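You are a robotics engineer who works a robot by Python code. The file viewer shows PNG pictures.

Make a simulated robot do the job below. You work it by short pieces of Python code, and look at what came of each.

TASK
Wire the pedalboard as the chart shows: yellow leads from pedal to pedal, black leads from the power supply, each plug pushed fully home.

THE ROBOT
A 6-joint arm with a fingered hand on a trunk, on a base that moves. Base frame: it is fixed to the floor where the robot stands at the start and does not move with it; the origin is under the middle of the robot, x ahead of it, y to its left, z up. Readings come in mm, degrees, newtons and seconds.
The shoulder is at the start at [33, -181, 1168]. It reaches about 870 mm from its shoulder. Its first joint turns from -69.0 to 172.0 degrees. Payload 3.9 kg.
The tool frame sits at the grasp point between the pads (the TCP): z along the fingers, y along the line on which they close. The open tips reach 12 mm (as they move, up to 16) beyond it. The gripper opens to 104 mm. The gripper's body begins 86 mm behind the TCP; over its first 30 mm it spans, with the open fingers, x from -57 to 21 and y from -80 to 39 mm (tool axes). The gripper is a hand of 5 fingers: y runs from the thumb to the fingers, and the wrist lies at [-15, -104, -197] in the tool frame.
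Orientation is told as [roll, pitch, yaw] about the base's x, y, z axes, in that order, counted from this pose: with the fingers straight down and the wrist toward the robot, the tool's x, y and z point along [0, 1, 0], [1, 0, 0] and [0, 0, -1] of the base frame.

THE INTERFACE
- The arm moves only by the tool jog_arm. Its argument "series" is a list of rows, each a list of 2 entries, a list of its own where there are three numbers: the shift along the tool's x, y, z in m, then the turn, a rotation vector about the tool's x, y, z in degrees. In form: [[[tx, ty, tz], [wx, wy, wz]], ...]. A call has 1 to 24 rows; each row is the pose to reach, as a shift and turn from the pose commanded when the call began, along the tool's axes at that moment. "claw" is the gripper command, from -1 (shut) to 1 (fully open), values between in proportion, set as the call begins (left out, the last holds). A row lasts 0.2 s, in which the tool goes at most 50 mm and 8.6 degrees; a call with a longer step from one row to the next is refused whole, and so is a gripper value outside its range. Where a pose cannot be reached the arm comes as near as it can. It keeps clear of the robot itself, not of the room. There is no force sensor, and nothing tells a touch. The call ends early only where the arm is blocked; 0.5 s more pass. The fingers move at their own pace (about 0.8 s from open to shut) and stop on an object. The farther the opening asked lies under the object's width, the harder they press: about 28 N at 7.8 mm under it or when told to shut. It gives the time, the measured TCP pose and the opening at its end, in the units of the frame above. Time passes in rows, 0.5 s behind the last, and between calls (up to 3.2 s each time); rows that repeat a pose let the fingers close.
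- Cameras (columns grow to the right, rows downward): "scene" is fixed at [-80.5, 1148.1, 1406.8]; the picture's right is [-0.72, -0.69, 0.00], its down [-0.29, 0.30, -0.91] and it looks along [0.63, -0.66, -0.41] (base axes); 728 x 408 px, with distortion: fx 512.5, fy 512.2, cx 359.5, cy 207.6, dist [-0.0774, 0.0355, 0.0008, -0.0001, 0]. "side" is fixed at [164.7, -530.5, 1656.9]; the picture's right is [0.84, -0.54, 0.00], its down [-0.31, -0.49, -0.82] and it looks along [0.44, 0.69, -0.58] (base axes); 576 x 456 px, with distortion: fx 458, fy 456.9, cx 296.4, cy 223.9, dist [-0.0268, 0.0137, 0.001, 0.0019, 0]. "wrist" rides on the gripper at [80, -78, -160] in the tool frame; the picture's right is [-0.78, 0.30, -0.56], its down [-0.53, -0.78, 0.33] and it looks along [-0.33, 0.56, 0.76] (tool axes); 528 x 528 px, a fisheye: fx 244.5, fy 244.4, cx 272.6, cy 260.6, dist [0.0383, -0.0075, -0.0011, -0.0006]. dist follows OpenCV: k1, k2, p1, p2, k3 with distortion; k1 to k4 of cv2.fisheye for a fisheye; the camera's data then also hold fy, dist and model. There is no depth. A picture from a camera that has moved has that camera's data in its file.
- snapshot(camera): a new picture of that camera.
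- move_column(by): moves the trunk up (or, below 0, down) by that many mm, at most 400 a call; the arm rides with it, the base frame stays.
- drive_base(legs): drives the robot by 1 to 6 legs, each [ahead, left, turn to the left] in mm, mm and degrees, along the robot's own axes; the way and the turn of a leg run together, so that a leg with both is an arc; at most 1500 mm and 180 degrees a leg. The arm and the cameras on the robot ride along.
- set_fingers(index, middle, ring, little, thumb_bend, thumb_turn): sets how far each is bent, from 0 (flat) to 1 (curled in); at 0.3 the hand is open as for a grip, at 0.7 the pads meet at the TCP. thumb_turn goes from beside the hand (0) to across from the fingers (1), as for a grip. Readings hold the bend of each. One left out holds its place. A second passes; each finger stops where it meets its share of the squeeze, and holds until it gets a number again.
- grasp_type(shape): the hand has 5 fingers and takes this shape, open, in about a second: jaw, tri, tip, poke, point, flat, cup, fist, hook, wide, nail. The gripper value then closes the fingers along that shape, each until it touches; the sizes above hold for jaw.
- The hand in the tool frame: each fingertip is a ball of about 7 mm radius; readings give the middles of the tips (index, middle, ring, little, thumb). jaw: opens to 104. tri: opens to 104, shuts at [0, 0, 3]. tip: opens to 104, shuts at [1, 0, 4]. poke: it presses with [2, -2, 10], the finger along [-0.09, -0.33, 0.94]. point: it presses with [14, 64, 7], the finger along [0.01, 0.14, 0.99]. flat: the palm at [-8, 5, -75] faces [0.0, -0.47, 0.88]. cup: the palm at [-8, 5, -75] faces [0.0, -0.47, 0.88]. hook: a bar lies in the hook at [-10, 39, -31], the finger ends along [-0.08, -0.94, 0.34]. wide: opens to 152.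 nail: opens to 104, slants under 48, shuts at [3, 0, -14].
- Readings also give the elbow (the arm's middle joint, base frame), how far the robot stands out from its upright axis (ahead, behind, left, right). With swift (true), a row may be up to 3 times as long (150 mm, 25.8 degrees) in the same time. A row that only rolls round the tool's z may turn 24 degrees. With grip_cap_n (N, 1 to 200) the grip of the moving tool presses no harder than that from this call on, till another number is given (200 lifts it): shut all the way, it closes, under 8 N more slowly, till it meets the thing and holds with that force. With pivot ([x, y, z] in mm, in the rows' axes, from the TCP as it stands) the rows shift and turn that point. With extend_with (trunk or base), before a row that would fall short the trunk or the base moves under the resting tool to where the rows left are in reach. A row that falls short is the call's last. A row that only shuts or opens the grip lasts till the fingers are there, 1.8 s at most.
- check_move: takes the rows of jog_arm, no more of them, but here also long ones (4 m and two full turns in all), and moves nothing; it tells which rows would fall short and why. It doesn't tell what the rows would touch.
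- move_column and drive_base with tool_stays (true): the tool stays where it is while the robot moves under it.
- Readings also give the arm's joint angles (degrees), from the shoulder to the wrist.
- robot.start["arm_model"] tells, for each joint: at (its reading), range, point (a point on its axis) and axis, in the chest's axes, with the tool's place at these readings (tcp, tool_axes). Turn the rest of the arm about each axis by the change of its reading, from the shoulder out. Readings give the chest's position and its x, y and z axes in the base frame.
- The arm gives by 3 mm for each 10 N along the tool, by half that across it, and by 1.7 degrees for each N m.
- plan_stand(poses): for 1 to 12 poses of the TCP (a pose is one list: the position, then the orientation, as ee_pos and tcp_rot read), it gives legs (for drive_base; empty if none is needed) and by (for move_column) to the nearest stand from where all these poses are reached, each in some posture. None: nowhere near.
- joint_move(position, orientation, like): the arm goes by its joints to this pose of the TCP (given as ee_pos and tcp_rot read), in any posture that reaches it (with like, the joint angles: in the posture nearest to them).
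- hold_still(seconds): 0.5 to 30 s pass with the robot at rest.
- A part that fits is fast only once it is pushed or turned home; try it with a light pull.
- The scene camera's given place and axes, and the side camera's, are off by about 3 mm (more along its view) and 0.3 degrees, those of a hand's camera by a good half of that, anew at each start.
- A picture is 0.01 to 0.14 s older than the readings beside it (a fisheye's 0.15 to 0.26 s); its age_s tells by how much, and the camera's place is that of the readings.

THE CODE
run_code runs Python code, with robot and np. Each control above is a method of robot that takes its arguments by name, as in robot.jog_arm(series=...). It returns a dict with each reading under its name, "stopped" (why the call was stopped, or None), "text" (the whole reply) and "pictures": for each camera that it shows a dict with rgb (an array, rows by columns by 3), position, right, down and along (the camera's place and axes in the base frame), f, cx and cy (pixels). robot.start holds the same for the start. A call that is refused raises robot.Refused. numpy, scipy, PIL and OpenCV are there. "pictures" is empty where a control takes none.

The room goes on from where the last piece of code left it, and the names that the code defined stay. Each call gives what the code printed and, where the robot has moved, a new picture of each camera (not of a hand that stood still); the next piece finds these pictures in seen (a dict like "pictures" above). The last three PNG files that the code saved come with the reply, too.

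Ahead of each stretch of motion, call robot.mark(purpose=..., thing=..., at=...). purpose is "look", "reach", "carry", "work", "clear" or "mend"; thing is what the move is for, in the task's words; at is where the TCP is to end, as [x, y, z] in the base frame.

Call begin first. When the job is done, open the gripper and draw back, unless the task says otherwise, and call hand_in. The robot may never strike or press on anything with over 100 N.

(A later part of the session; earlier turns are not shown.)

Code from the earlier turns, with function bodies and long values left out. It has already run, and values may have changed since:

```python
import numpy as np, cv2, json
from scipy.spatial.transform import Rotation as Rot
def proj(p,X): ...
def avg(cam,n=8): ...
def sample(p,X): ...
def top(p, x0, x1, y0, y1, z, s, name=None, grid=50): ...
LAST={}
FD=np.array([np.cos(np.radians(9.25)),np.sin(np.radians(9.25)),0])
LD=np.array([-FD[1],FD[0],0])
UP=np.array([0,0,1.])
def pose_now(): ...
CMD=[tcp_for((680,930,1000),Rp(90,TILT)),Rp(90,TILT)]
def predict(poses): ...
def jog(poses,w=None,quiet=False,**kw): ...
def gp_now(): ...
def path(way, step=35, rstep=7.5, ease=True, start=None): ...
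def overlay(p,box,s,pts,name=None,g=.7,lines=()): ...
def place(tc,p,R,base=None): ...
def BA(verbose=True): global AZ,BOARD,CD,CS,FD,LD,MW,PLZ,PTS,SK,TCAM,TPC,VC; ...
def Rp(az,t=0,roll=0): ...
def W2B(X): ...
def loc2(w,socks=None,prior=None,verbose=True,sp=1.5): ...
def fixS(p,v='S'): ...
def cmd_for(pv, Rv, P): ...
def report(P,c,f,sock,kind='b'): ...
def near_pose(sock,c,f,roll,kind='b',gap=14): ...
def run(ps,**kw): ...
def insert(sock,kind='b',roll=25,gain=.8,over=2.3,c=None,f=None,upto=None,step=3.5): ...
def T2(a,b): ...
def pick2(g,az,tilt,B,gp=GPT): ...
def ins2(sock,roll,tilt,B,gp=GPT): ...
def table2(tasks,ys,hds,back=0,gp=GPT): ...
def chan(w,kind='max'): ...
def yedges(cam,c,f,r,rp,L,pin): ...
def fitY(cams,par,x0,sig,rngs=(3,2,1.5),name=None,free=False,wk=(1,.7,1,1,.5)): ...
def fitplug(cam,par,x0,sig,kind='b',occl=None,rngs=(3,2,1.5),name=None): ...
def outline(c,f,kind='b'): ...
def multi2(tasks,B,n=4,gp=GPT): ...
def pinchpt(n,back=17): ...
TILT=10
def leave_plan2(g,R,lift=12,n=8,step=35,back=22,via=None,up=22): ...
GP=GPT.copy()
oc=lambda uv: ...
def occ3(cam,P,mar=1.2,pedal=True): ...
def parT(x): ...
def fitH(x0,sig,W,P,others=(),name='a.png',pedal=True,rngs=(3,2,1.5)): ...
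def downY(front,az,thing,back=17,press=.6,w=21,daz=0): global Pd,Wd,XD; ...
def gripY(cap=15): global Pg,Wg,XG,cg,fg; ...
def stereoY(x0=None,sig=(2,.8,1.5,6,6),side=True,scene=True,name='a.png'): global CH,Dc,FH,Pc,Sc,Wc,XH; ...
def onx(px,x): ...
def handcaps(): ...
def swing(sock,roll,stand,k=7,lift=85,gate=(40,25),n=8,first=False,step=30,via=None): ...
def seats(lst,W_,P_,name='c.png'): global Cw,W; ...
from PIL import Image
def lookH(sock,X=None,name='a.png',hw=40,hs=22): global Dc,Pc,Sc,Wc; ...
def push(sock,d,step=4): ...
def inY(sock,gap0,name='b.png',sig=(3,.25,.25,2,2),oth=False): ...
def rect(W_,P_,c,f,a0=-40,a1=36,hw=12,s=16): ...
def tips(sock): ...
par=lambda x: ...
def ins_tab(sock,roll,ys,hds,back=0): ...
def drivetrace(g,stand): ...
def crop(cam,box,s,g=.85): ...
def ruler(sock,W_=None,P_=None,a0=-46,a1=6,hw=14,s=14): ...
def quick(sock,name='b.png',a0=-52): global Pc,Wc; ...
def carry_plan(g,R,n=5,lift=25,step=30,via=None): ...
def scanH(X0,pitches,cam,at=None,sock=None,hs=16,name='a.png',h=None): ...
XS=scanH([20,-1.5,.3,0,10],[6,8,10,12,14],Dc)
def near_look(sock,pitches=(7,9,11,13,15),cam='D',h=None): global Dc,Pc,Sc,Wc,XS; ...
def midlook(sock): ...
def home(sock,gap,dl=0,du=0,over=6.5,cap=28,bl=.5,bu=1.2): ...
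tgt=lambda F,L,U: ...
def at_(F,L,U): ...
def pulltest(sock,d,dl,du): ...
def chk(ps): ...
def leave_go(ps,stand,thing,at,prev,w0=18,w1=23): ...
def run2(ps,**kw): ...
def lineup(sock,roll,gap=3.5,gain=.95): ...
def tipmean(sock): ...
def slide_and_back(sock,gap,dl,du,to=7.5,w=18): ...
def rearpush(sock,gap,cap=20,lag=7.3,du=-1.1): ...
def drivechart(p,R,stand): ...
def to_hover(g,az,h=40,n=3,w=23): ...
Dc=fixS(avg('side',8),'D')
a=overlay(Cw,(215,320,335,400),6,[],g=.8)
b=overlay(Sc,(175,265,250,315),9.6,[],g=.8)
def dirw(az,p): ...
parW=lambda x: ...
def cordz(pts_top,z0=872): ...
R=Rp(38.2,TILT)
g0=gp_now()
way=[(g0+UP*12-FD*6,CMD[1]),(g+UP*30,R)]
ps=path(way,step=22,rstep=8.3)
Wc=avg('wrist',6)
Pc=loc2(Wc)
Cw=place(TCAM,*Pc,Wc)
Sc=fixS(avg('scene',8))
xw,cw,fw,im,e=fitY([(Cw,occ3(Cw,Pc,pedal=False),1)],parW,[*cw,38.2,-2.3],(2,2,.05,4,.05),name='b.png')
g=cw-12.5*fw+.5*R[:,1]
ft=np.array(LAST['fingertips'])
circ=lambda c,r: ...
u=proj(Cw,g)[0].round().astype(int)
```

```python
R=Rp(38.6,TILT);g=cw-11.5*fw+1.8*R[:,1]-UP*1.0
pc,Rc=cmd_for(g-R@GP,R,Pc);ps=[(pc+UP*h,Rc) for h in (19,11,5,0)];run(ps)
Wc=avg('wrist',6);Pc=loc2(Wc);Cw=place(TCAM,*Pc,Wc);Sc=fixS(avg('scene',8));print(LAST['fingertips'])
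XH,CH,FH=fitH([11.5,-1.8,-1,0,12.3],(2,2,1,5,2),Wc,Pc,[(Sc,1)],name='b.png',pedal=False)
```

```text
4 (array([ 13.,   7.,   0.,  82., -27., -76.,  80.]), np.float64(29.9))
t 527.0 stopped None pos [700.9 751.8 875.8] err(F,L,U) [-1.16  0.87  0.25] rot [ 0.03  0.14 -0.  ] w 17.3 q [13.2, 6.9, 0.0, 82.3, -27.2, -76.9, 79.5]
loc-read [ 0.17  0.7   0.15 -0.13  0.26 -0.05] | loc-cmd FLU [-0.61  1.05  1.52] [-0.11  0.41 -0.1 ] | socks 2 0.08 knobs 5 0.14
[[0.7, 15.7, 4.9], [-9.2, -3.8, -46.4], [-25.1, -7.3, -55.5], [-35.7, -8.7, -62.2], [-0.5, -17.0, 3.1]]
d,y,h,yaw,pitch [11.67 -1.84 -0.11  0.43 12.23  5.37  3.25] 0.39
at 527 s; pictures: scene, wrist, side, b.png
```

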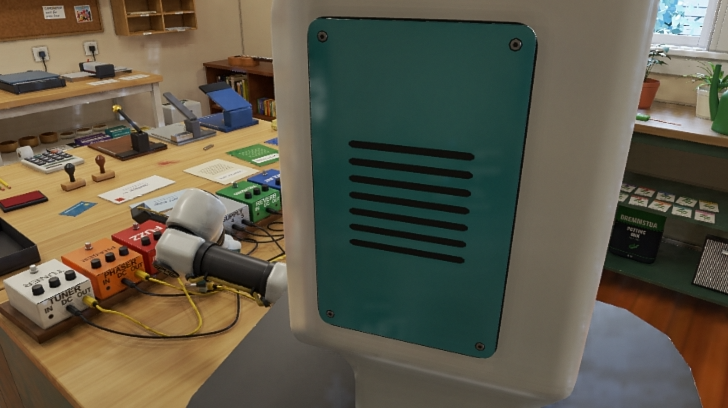

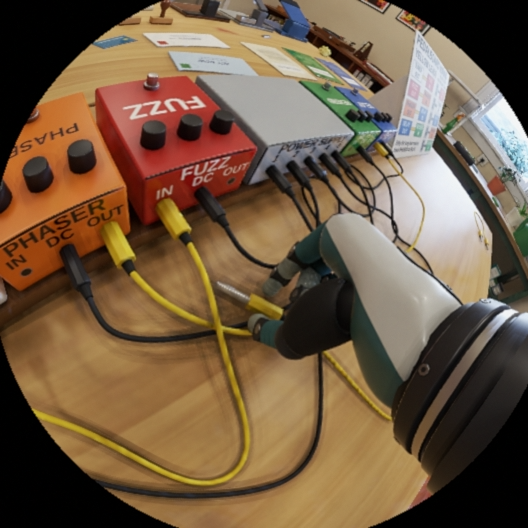

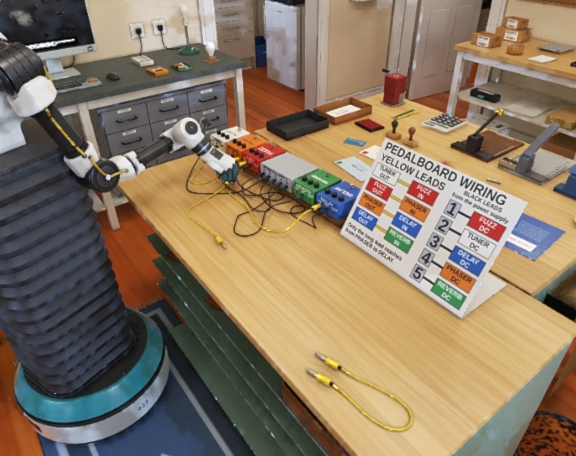

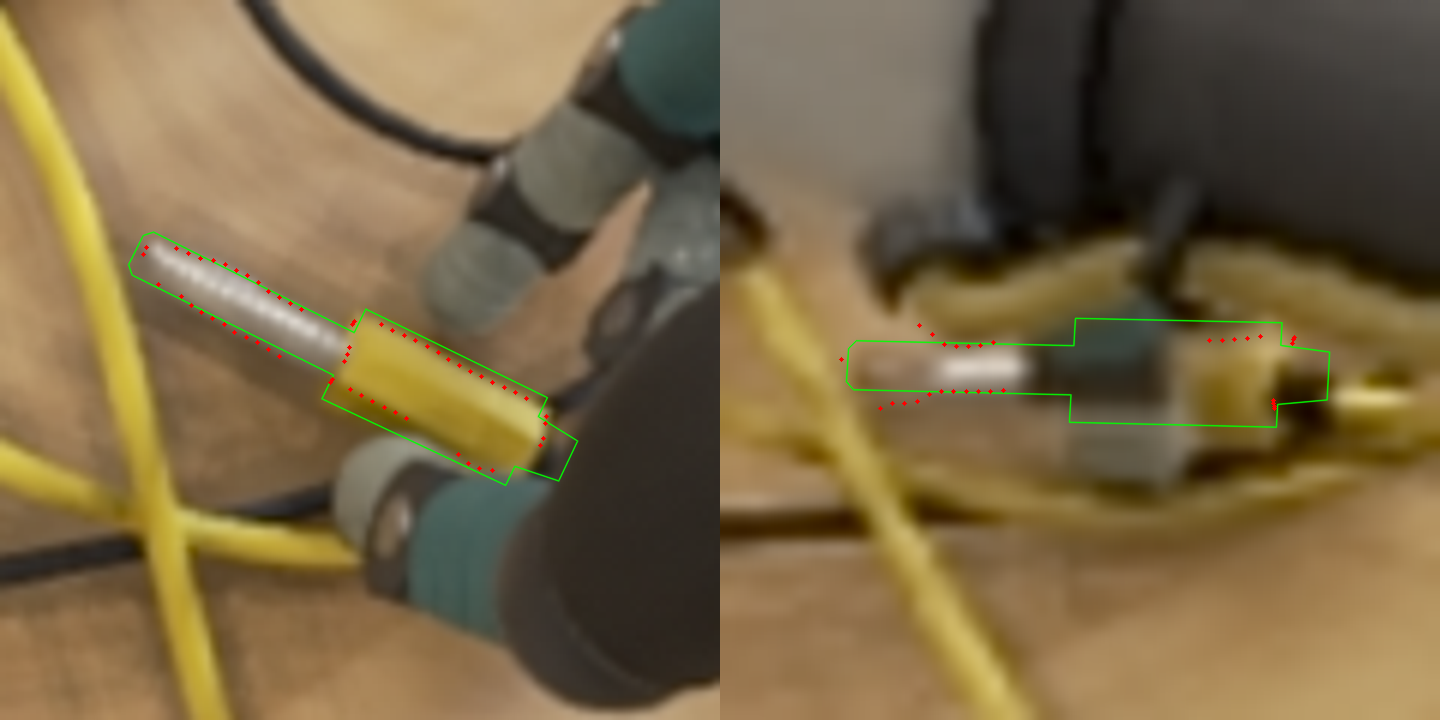

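```python
p0=CMD[0]-1.6*UP-0.8*CMD[1][:,1];jog([(p0,CMD[1])],quiet=True);jog([(p0,CMD[1])]*3,w=0,grip_cap_n=15);print(LAST['fingertips'])
Wc=avg('wrist',6);Pc=loc2(Wc);Sc=fixS(avg('scene',8))
XH,CH,FH=fitH([11.5,-1,-.5,0,8],(2,2,.05,8,.05),Wc,Pc,[(Sc,.001)],name='b.png',pedal=False,rngs=(4,3,2,1.5))
```

```text
t 529.4 stopped None pos [700.3 753.5 874.5] err(F,L,U) [-1.08  1.95  0.55] rot [ 0.03  0.14 -0.  ] w 6.7 q [13.0, 6.6, 0.0, 82.3, -27.4, -76.7, 79.7]
[[1.9, 9.7, 4.3], [-8.8, -3.9, -55.1], [-25.1, -6.9, -62.6], [-36.2, -7.4, -68.5], [-0.8, -13.0, 2.4]]
loc-read [-0.26 -0.08  0.12 -0.06  0.24 -0.05] | loc-cmd FLU [-1.52  1.72  1.06] [-0.07  0.43 -0.07] | socks 2 0.1 knobs 5 0.16
d,y,h,yaw,pitch [12.49 -0.15 -0.5  -9.9   8.    4.87  1.84] 0.12
at 529 s; pictures: scene, wrist, side, b.png
```

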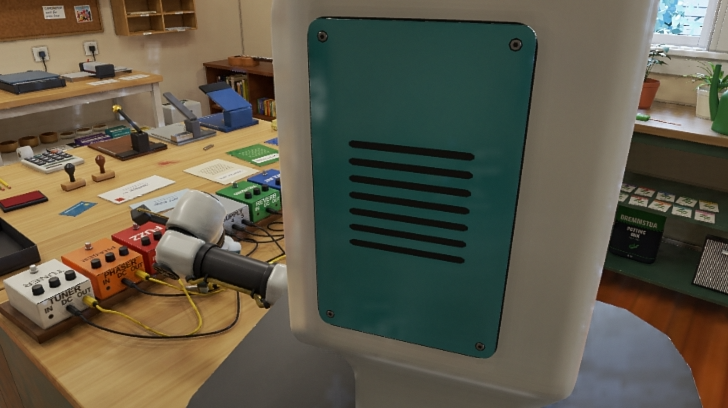

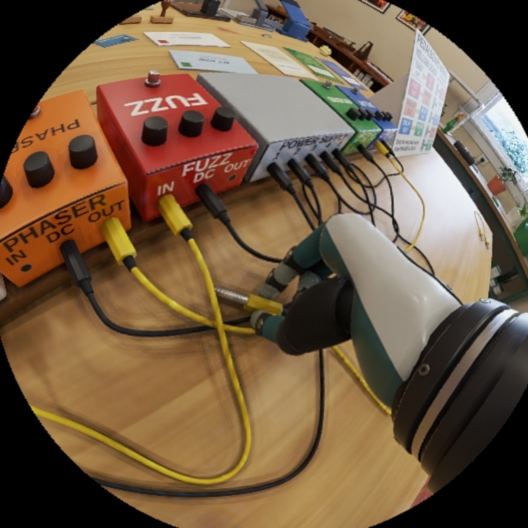

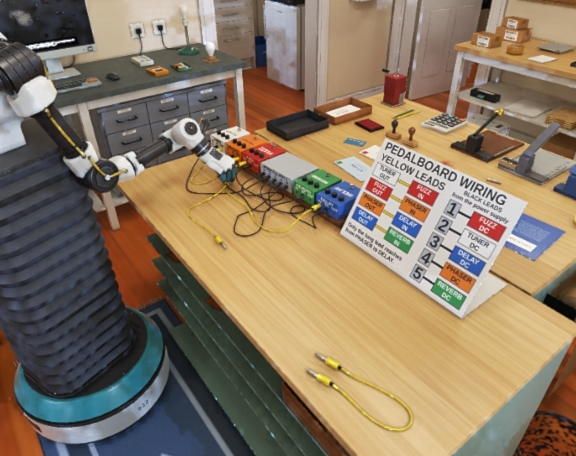

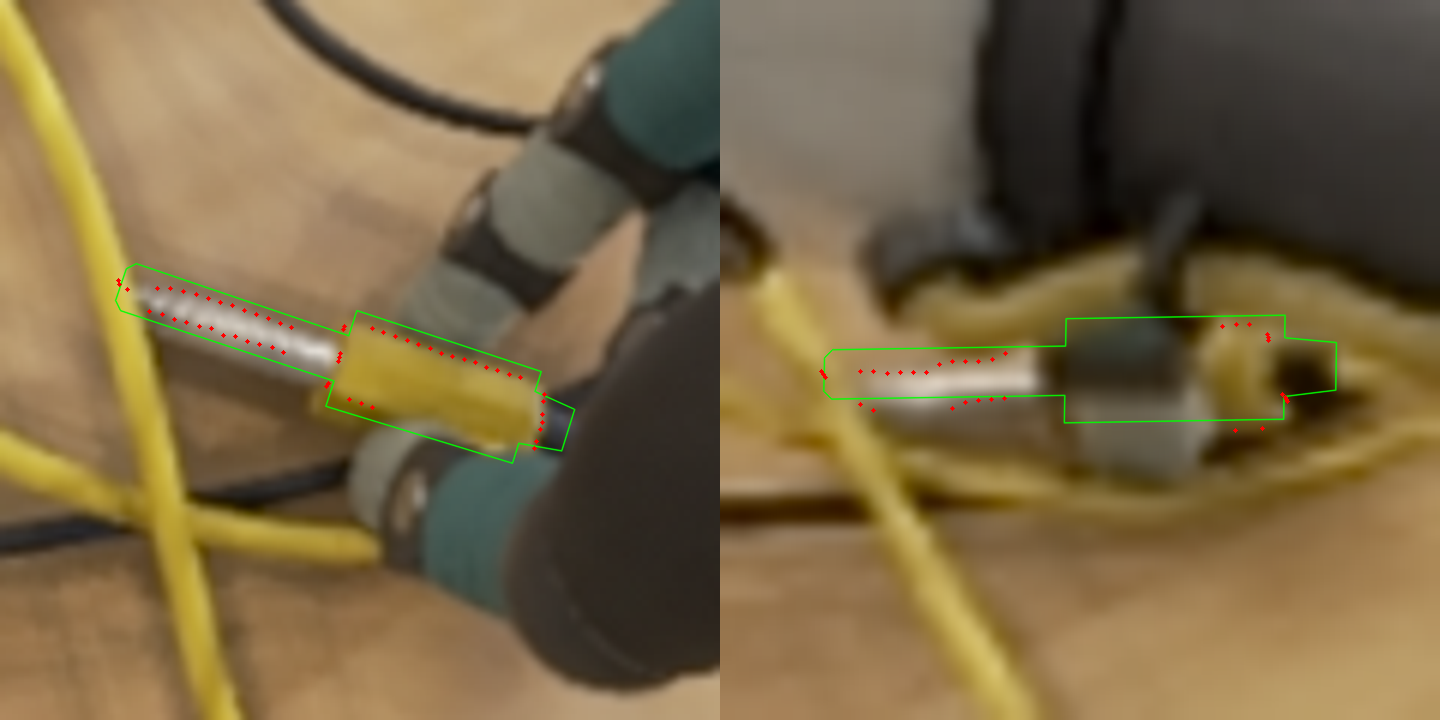

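```python
XH=np.array([12.5,-1,0,-4,10.5]);cg,fg=parT(XH);CH,FH=cg,fg
gn,Rn_=near_pose('F_out',cg,fg,5,'y',14);g0=gp_now();R0=CMD[1]
Rm=(Rot.from_rotvec(Rot.from_matrix(Rn_@R0.T).as_rotvec()*.25)*Rot.from_matrix(R0)).as_matrix()
ps=path([(g0+UP*16-LD*3,Rm)],step=7,rstep=5,ease=False);st=(g0+UP*16-LD*3,Rm)
ps+=path([(gn-FD*22+UP*13+LD*8,(Rot.from_rotvec(Rot.from_matrix(Rn_@R0.T).as_rotvec()*.75)*Rot.from_matrix(R0)).as_matrix()),(gn+UP*4,Rn_)],step=16,rstep=7,start=st);assert chk(ps)
print([(W2B(p+R@(cg+30*fg))-W2B(SK['F_out'])).round(0).tolist() for p,R in ps])
robot.mark(purpose='carry',thing='first plug of the short yellow lead to F_out',at=[float(v) for v in ps[-1][0]])
run(ps);near_look('F_out',pitches=(5,8,11,14,17))
```

```text
every row is in reach
[[-61.0, 50.0, -26.0], [-60.0, 47.0, -21.0], [-59.0, 44.0, -15.0], [-54.0, 38.0, -9.0], [-45.0, 26.0, 3.0], [-36.0, 14.0, 13.0], [-21.0, 5.0, 7.0], [-14.0, 0.0, 4.0]]
8 (array([ 20.,  13.,   0.,  79., -18., -77.,  57.]), -98)
t 531.5 stopped None pos [743.5 730.9 910.7] err(F,L,U) [-1.79  1.06  0.91] rot [  4.82  -4.31 -51.83] w 6.7 q [30.7, 8.7, 0.0, 64.1, -25.9, -94.0, 105.6]
loc-read [ 2.99 -0.74 -1.66 -0.03  0.05 -0.01] | loc-cmd FLU [-4.07 16.86 -3.1 ] [  2.45  -1.95 -25.98] | socks 0  knobs 1 0.2
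[[1.9, 9.7, 4.3], [-2.3, -13.8, 3.3]]
[ 12.54  -2.06  -0.   -12.66   5.     6.59   1.84] 0.168 tip [-19.5   3.9   7.7] dir [-17.5   8.1]
[ 12.47  -1.97  -0.   -13.     8.     6.49   3.15] 0.154 tip [-19.2   4.2   5.5] dir [-17.1   5.2]
[ 12.48  -1.97   0.   -12.04  11.     6.49   3.18] 0.149 tip [-19.2   3.6   3.2] dir [-17.8   2.1]
[ 12.4   -1.98   0.   -11.02  14.     6.49   3.22] 0.121 tip [-19.4   3.1   0.9] dir [-18.5  -1. ]
[12.27 -1.98  0.   -9.98 17.    6.49  3.25] 0.12 tip [-19.8   2.7  -1.4] dir [-19.1  -4.1]
at 531 s; pictures: scene, wrist, side, a.png, b.png, c.png
```

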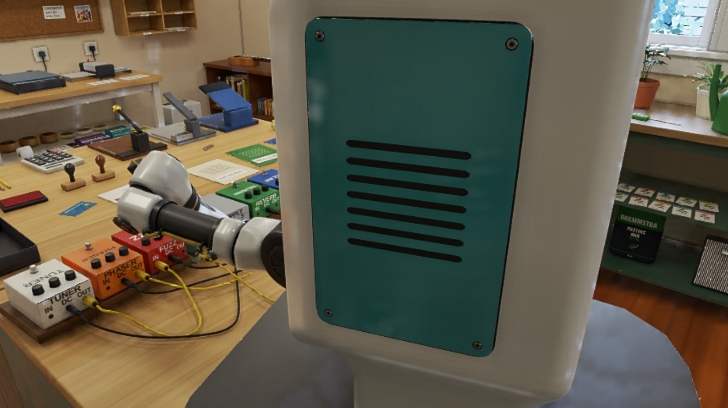

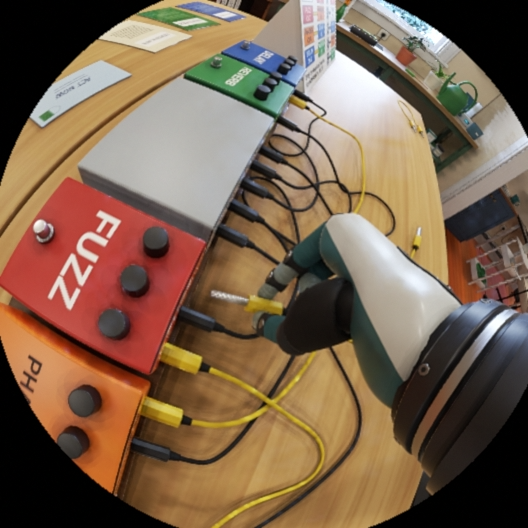

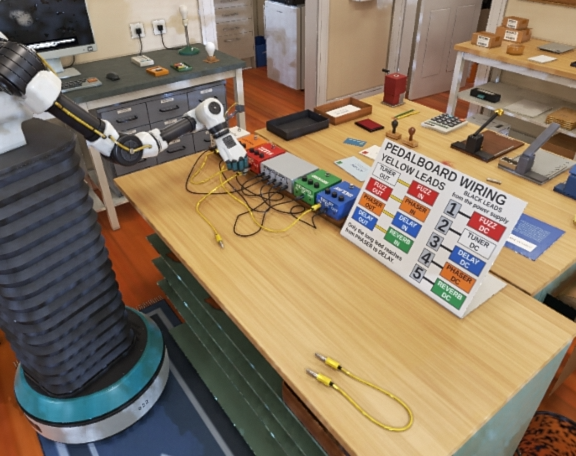

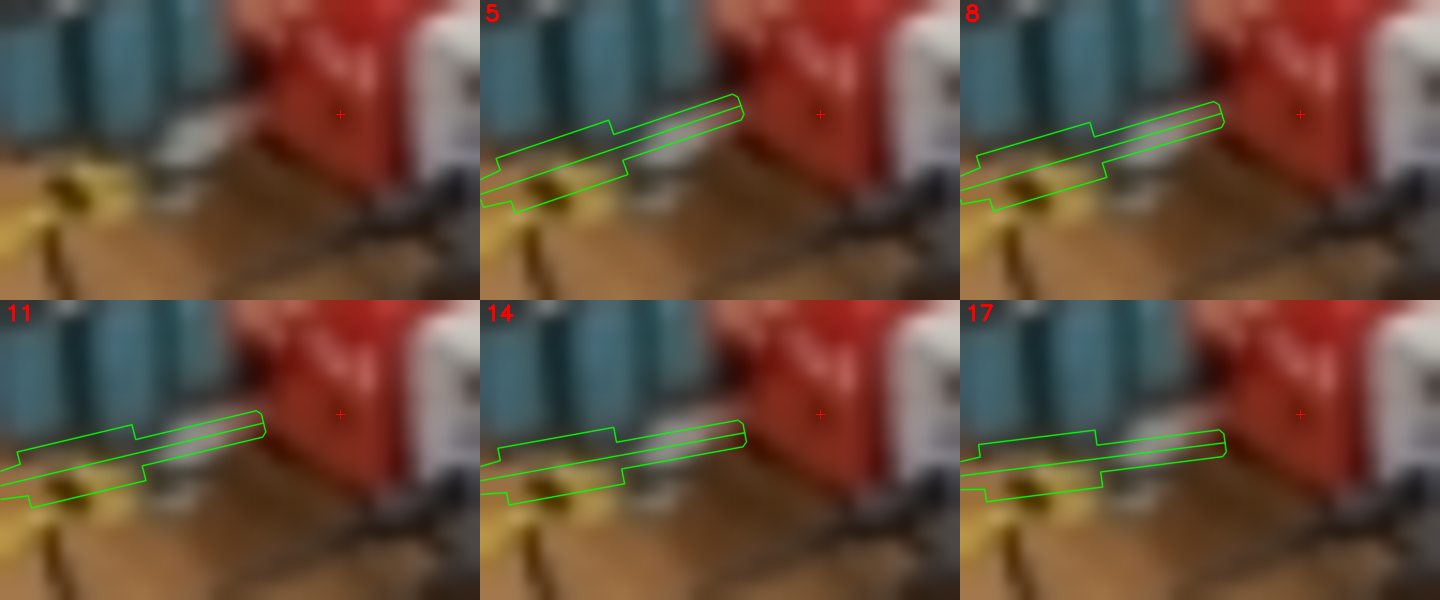

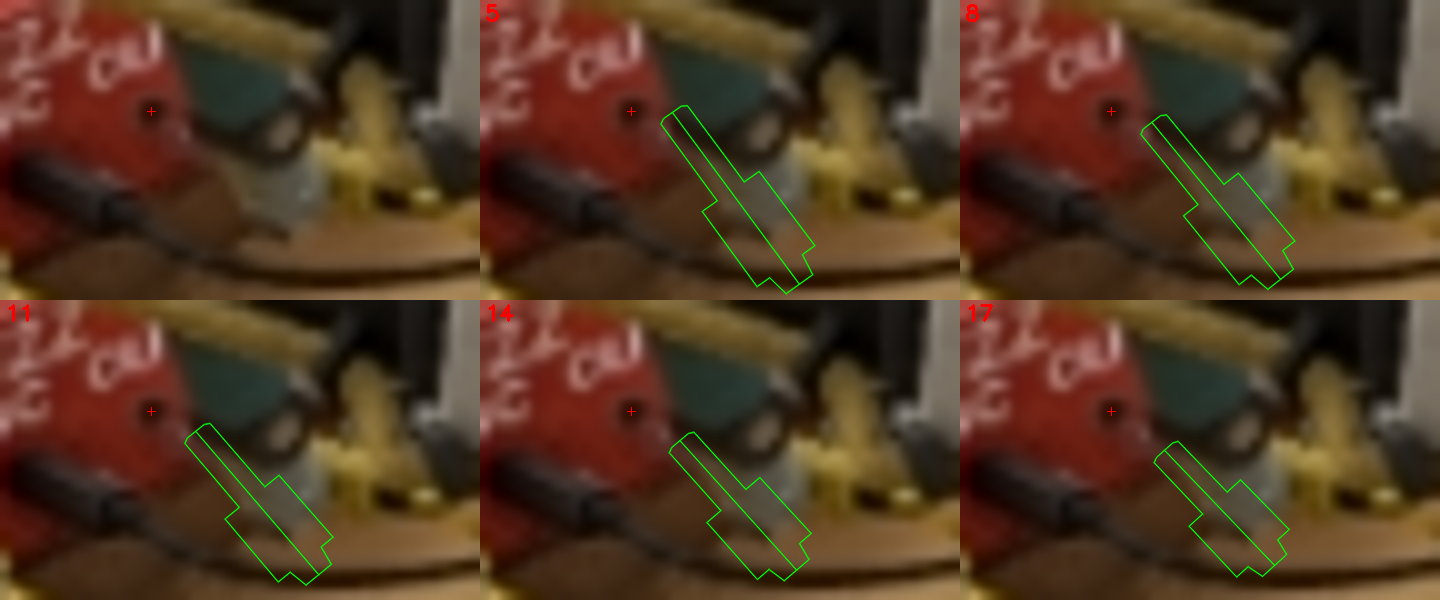

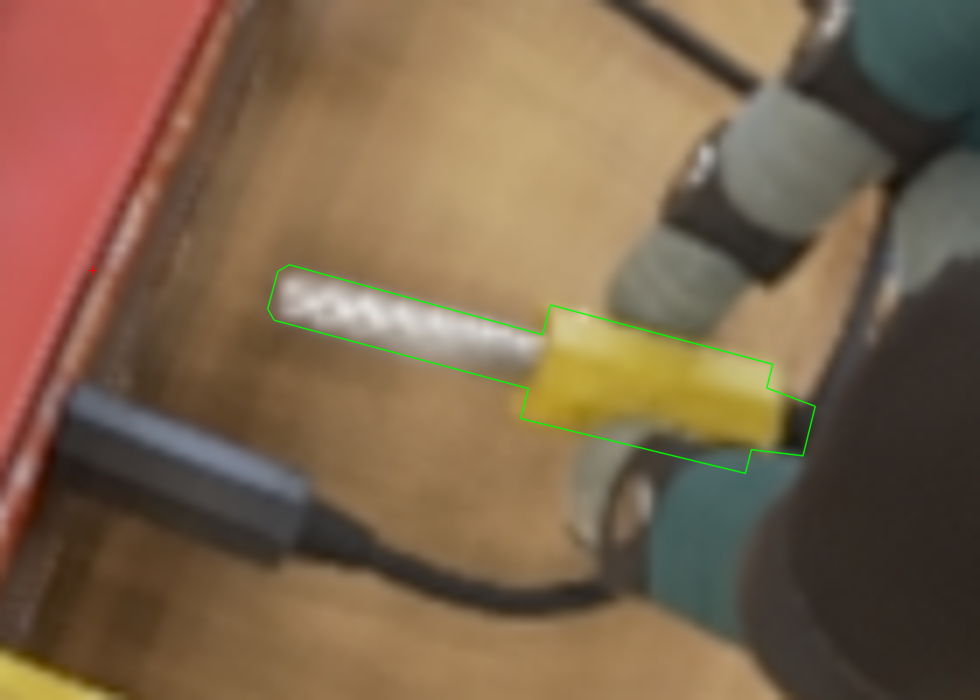

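```python
R0=np.array([[0,1,0],[1,0,0],[0,0,-1.]]).T
pn,Rn=pose_now();print(Rot.from_matrix(Rn@CMD[1].T).as_rotvec(degrees=True))
XH=np.array([12.5,-2,0,-12,11.]);near_look('F_out',pitches=(5,8,11,14,17))
```

```text
[ 0.2   0.1  -0.21]
loc-read [ 0.23  0.39  0.01 -0.   -0.21  0.25] | loc-cmd FLU [-1.11  1.46  0.61] [ 0.19 -0.    0.1 ] | socks 0  knobs 6 0.19
[[1.9, 9.7, 4.3], [-2.3, -13.8, 3.3]]
[ 12.51  -2.    -0.   -13.94   5.     6.52   3.12] 0.147 tip [-15.9   9.5   9.8] dir [9.5 6.1]
[ 12.5   -1.99  -0.   -13.     8.     6.51   3.15] 0.113 tip [-15.6   9.    7.5] dir [8.8 3.1]
[ 12.5   -1.98   0.   -12.03  11.     6.5    3.18] 0.129 tip [-15.5   8.4   5.2] dir [8. 0.]
[ 12.41  -1.99   0.   -11.01  14.     6.5    3.22] 0.123 tip [-15.5   7.8   3. ] dir [ 7.1 -3. ]
[12.27 -1.99  0.   -9.96 17.    6.5   3.25] 0.114 tip [-15.8   7.1   0.7] dir [ 6.3 -6. ]
at 531 s; pictures: a.png, b.png, c.png
```

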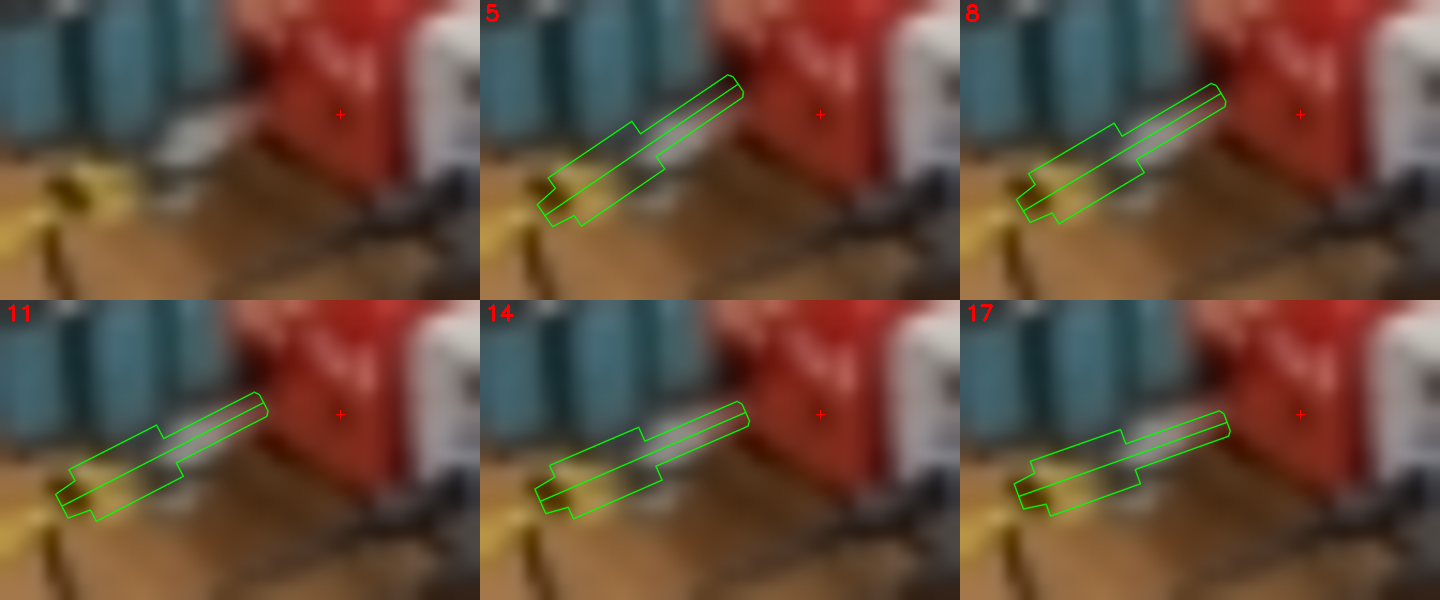

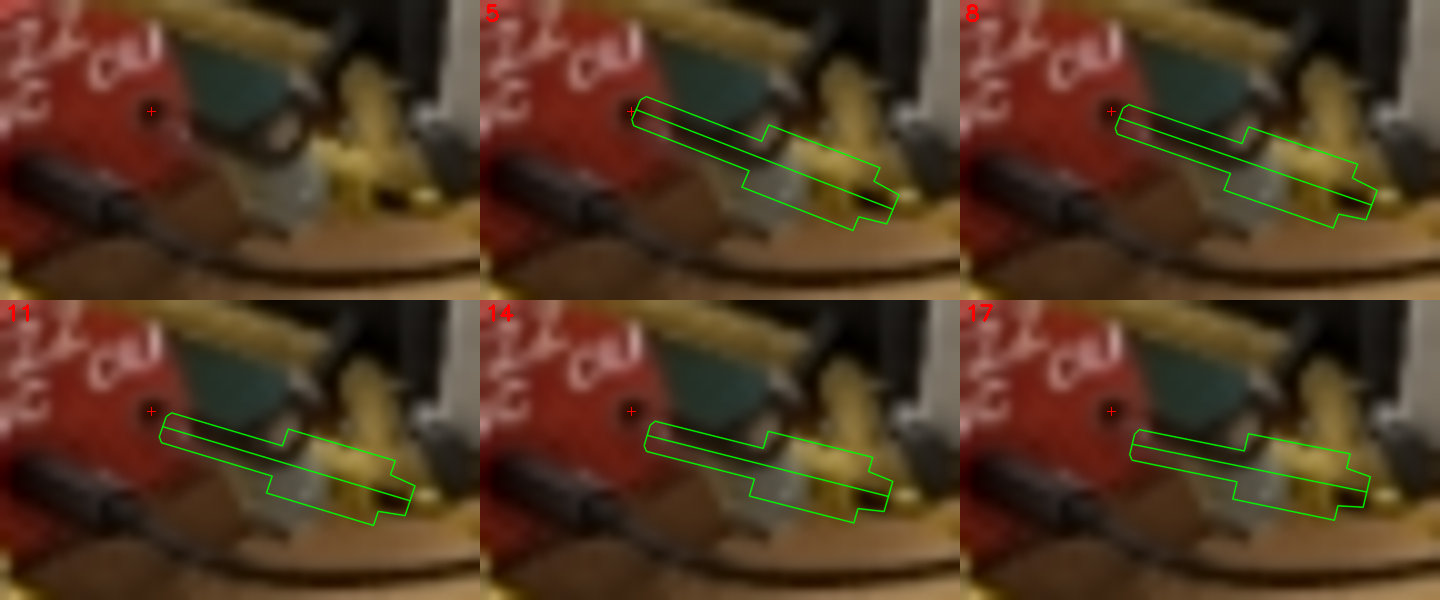

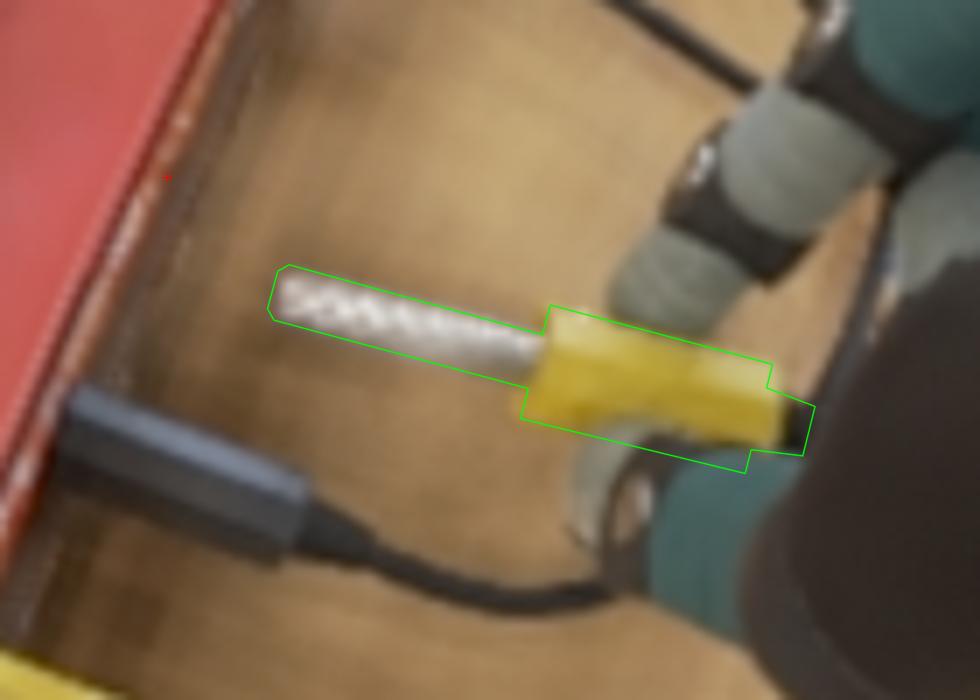

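```python
XH=XS[2]*.55+XS[3]*.45;CH,FH=parT(XH);report(Pc,CH,FH,'F_out','y')
lineup('F_out',5);near_look('F_out',pitches=(8,10,12,14,16))
```

```text
tip-socket FLU [-15.47   8.11   4.22] front [-45.4    4.1    4.92] dir L,U deg [ 7.6  -1.33]
3 (array([ 35.,   8.,   0.,  55., -27., -93., 114.]), np.float64(21.8))
t 532.3 stopped None pos [756.9 731.1 904.8] err(F,L,U) [ 0.23  1.55 -0.31] rot [ 0.17 -0.06  0.19] w 6.7 q [34.7, 8.2, 0.0, 56.1, -27.1, -92.9, 113.8]
loc-read [-1.38 -0.37 -1.13  0.02 -0.25  0.13] | loc-cmd FLU [-0.81  1.21 -0.6 ] [ 0.26 -0.31  0.36] | socks 0  knobs 6 0.22
[[1.9, 9.7, 4.3], [-2.3, -13.8, 3.3]]
[ 12.57  -1.96  -0.   -13.14   8.     6.46   3.24] 0.216 tip [-3.2  1.   2.8] dir [2.  4.7]
[ 12.57  -1.95  -0.   -12.5   10.     6.45   3.26] 0.208 tip [-3.1  0.5  1.3] dir [1.5 2.6]
[ 12.51  -1.94  -0.   -11.87  12.     6.44   3.29] 0.18 tip [-3.2  0.1 -0.2] dir [0.9 0.6]
[ 12.41  -1.93   0.   -11.21  14.     6.43   3.32] 0.148 tip [-3.3 -0.3 -1.7] dir [ 0.4 -1.4]
[ 12.3   -1.93   0.   -10.52  16.     6.42   3.34] 0.179 tip [-3.4 -0.7 -3.2] dir [-0.2 -3.4]
at 532 s; pictures: scene, wrist, side, a.png, b.png, c.png
```

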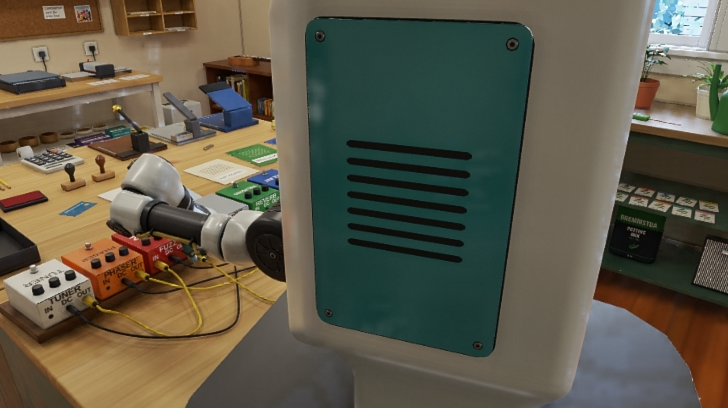

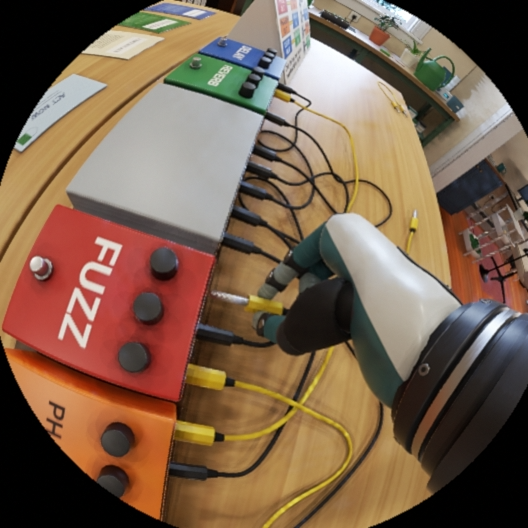

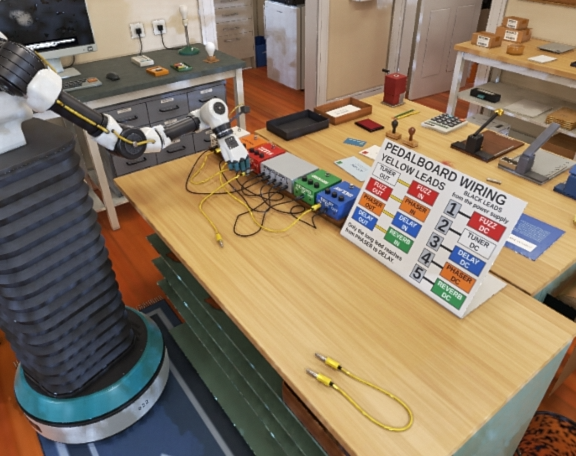

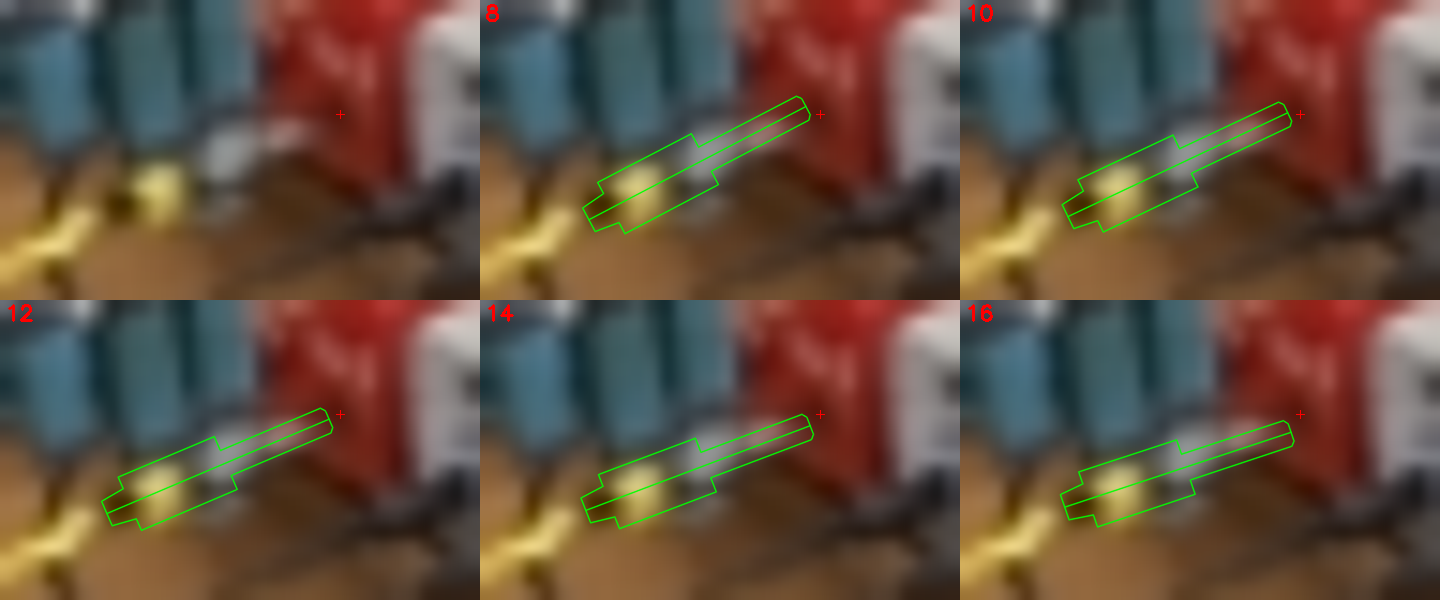

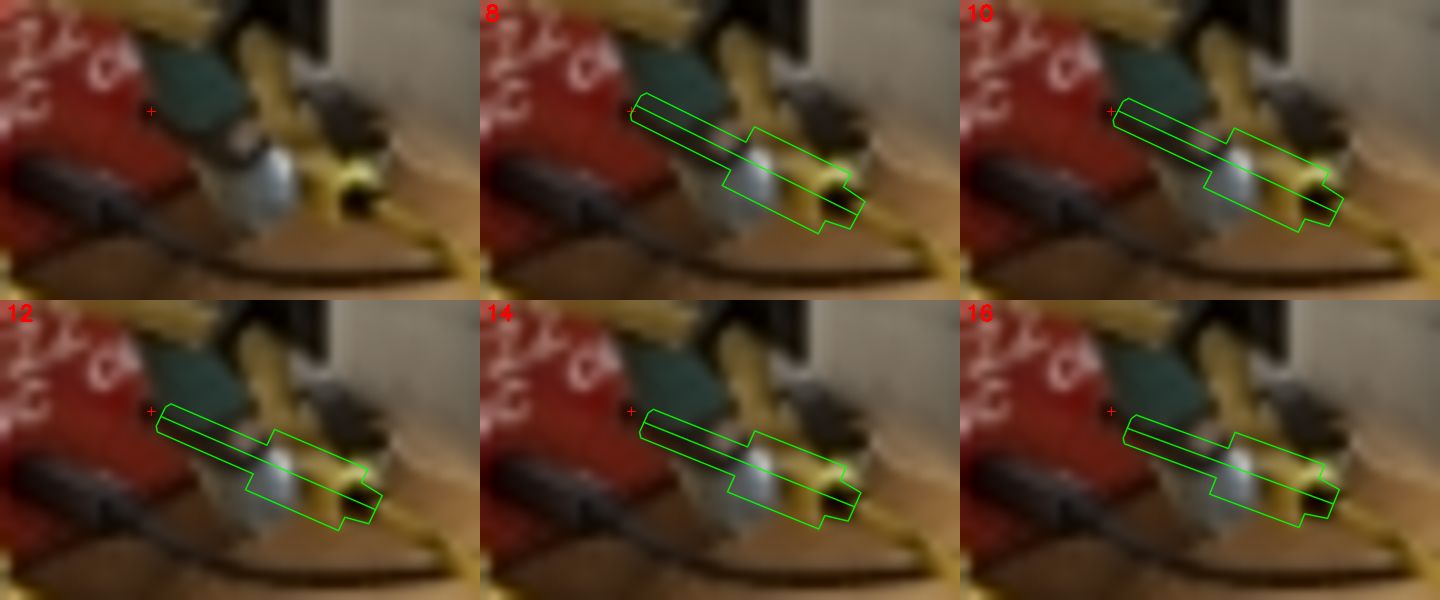

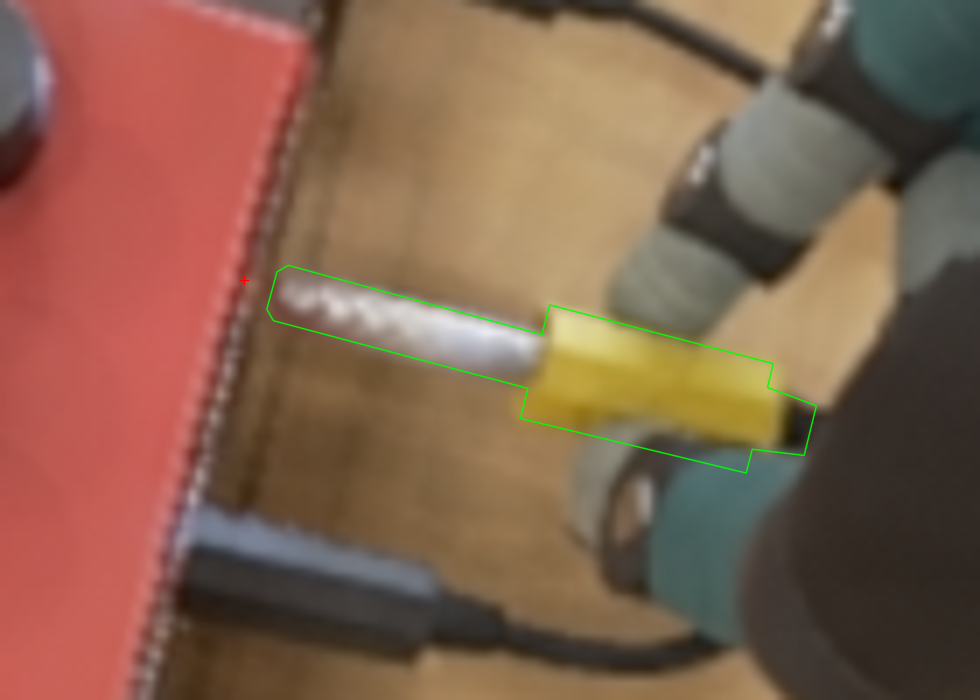

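```python
XH=XS[2]*.85+XS[3]*.15;CH,FH=parT(XH);report(Pc,CH,FH,'F_out','y')
r=insert('F_out',kind='y',roll=5,gain=.7,upto=21,step=4)
x=midlook('F_out')
```

```text
tip-socket FLU [-3.17  0.07 -0.42] front [-33.37  -0.38  -0.59] dir L,U deg [0.84 0.31]
4 (array([ 38.,   8.,   0.,  50., -27., -91., 115.]), np.float64(21.8))
t 533.8 stopped None pos [768.7 732.7 906.7] err(F,L,U) [-0.23  0.81  0.78] rot [ 0.34 -0.07 -0.01] w 6.7 q [38.1, 8.3, 0.0, 50.6, -27.2, -91.2, 114.9]
loc-read [-0.17 -0.02 -0.25 -0.04 -0.07  0.05] | loc-cmd FLU [-0.3   0.29  0.28] [ 0.39 -0.14  0.09] | socks 0  knobs 6 0.21
tip-socket FLU [ 9.71 -1.11  0.98] front [-20.49  -1.1    1.02] dir L,U deg [-0.02 -0.06]
gap,dl,du,aL,aU [20.9  -0.96  0.04  0.19 -1.17] 0.1 | pinch d 12.5 axis-pinch (L,U) [ 1.92 -0.14]
i [1.9 9.7 4.3] [-34.38 -12.63  -0.11]
t [ -2.3 -13.8   3.3] [-33.92  11.16   2.1 ]
chest [  78.8  882.  1348.2]
at 534 s; pictures: scene, wrist, side, a.png, b.png
```

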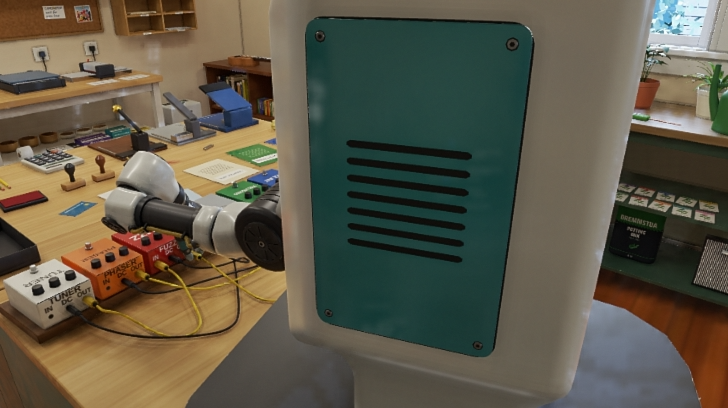

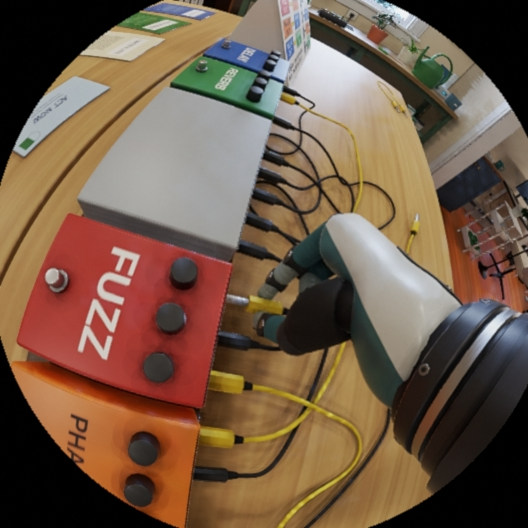

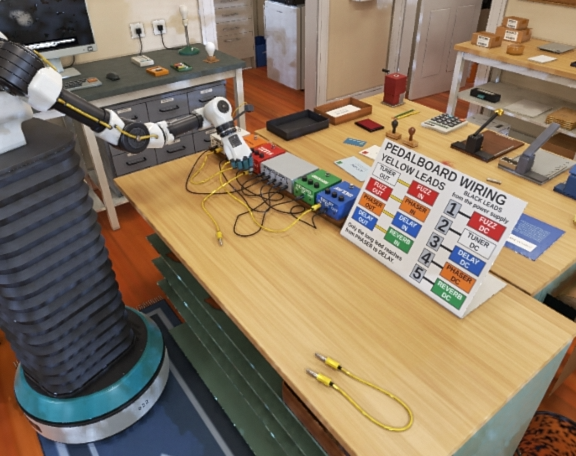

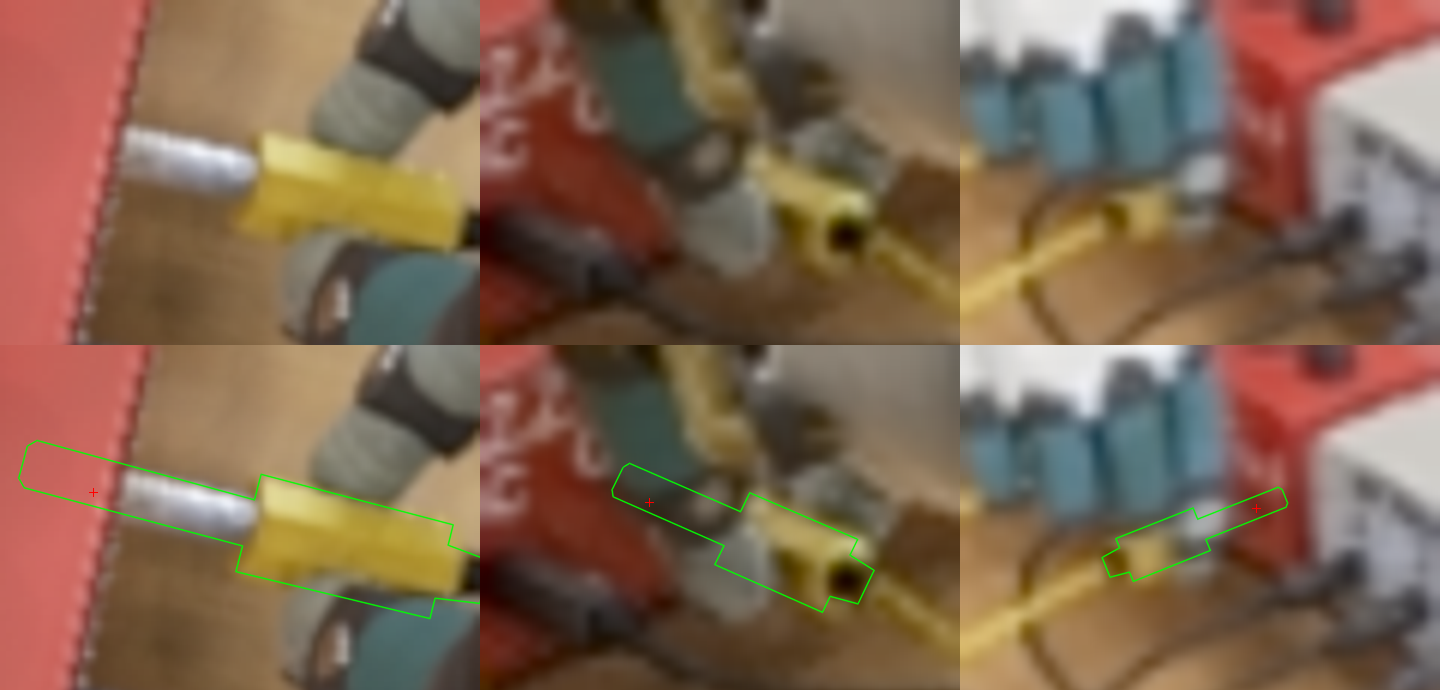

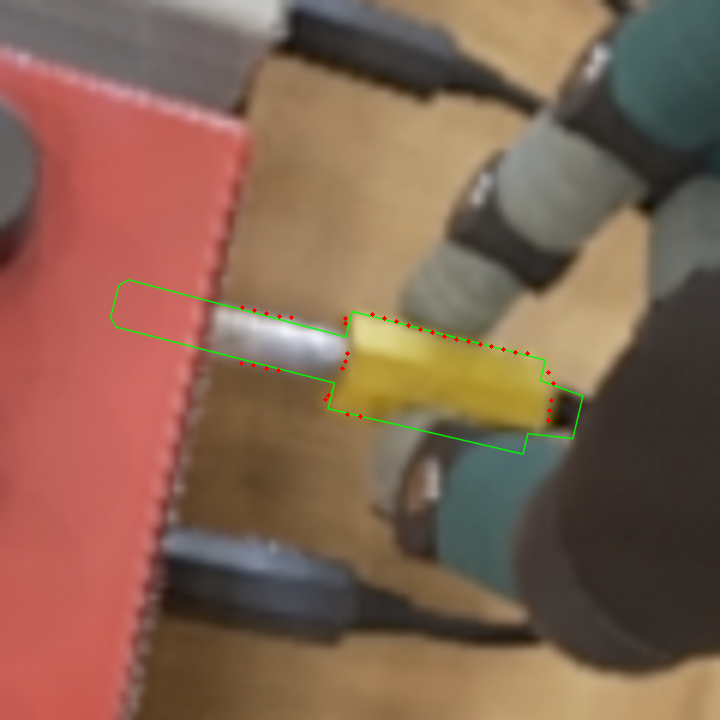

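```python
slide_and_back('F_out',20.9,.6,-.7,to=9.5,w=17)
def gap_now(sock):
    # rear edge of the yellow body along the socket's axis
    cam=place(TCAM,*Pc,Wc);A=np.arange(-52,-20,.1);v=0
    for l in (1.0,2.0,3.0):
        X=SK[sock]+6.2*UP+A[:,None]*FD+l*LD;uv=proj(cam,X).astype(np.float32);s=cv2.remap(Wc['f32'],uv[None,:,0],uv[None,:,1],cv2.INTER_CUBIC)[0];v=v+(s[:,0]+s[:,1])/6
    d=np.gradient(v);i=np.argmax(d*(A>-46));return -A[i]-27.7
print('gap',gap_now('F_out'),'tips',tipmean('F_out'))
```

```text
t 534.7 stopped None pos [777.1 733.7 905.4] err(F,L,U) [-3.18 -0.15  0.18] rot [0.25 0.13 0.01] w 6.6 q [40.9, 8.2, 0.0, 45.3, -27.5, -89.2, 115.8]
[[1.9, 9.7, 4.3], [-2.9, -12.6, 2.5]]
t 536.8 stopped None pos [757.8 732.  903.3] err(F,L,U) [-1.25  1.14 -0.63] rot [ 0.34 -0.07  0.09] w 16.0 q [35.6, 8.1, 0.0, 54.3, -27.2, -92.6, 114.7]
loc-read [-0.68 -0.7  -0.73  0.01 -0.25  0.02] | loc-cmd FLU [-1.64  0.65 -1.13] [ 0.39 -0.33  0.1 ] | socks 0  knobs 6 0.18
i [ 1.2 14.4  3.7] [-47.29 -16.    -3.47]
t [ -1.1 -17.7   3. ] [-43.24  15.79  -0.42]
chest [  79.3  883.4 1347.8]
gap 12.399999999999832 tips [-45.26  -0.11  -1.95]
at 537 s; pictures: scene, wrist, side, b.png
```

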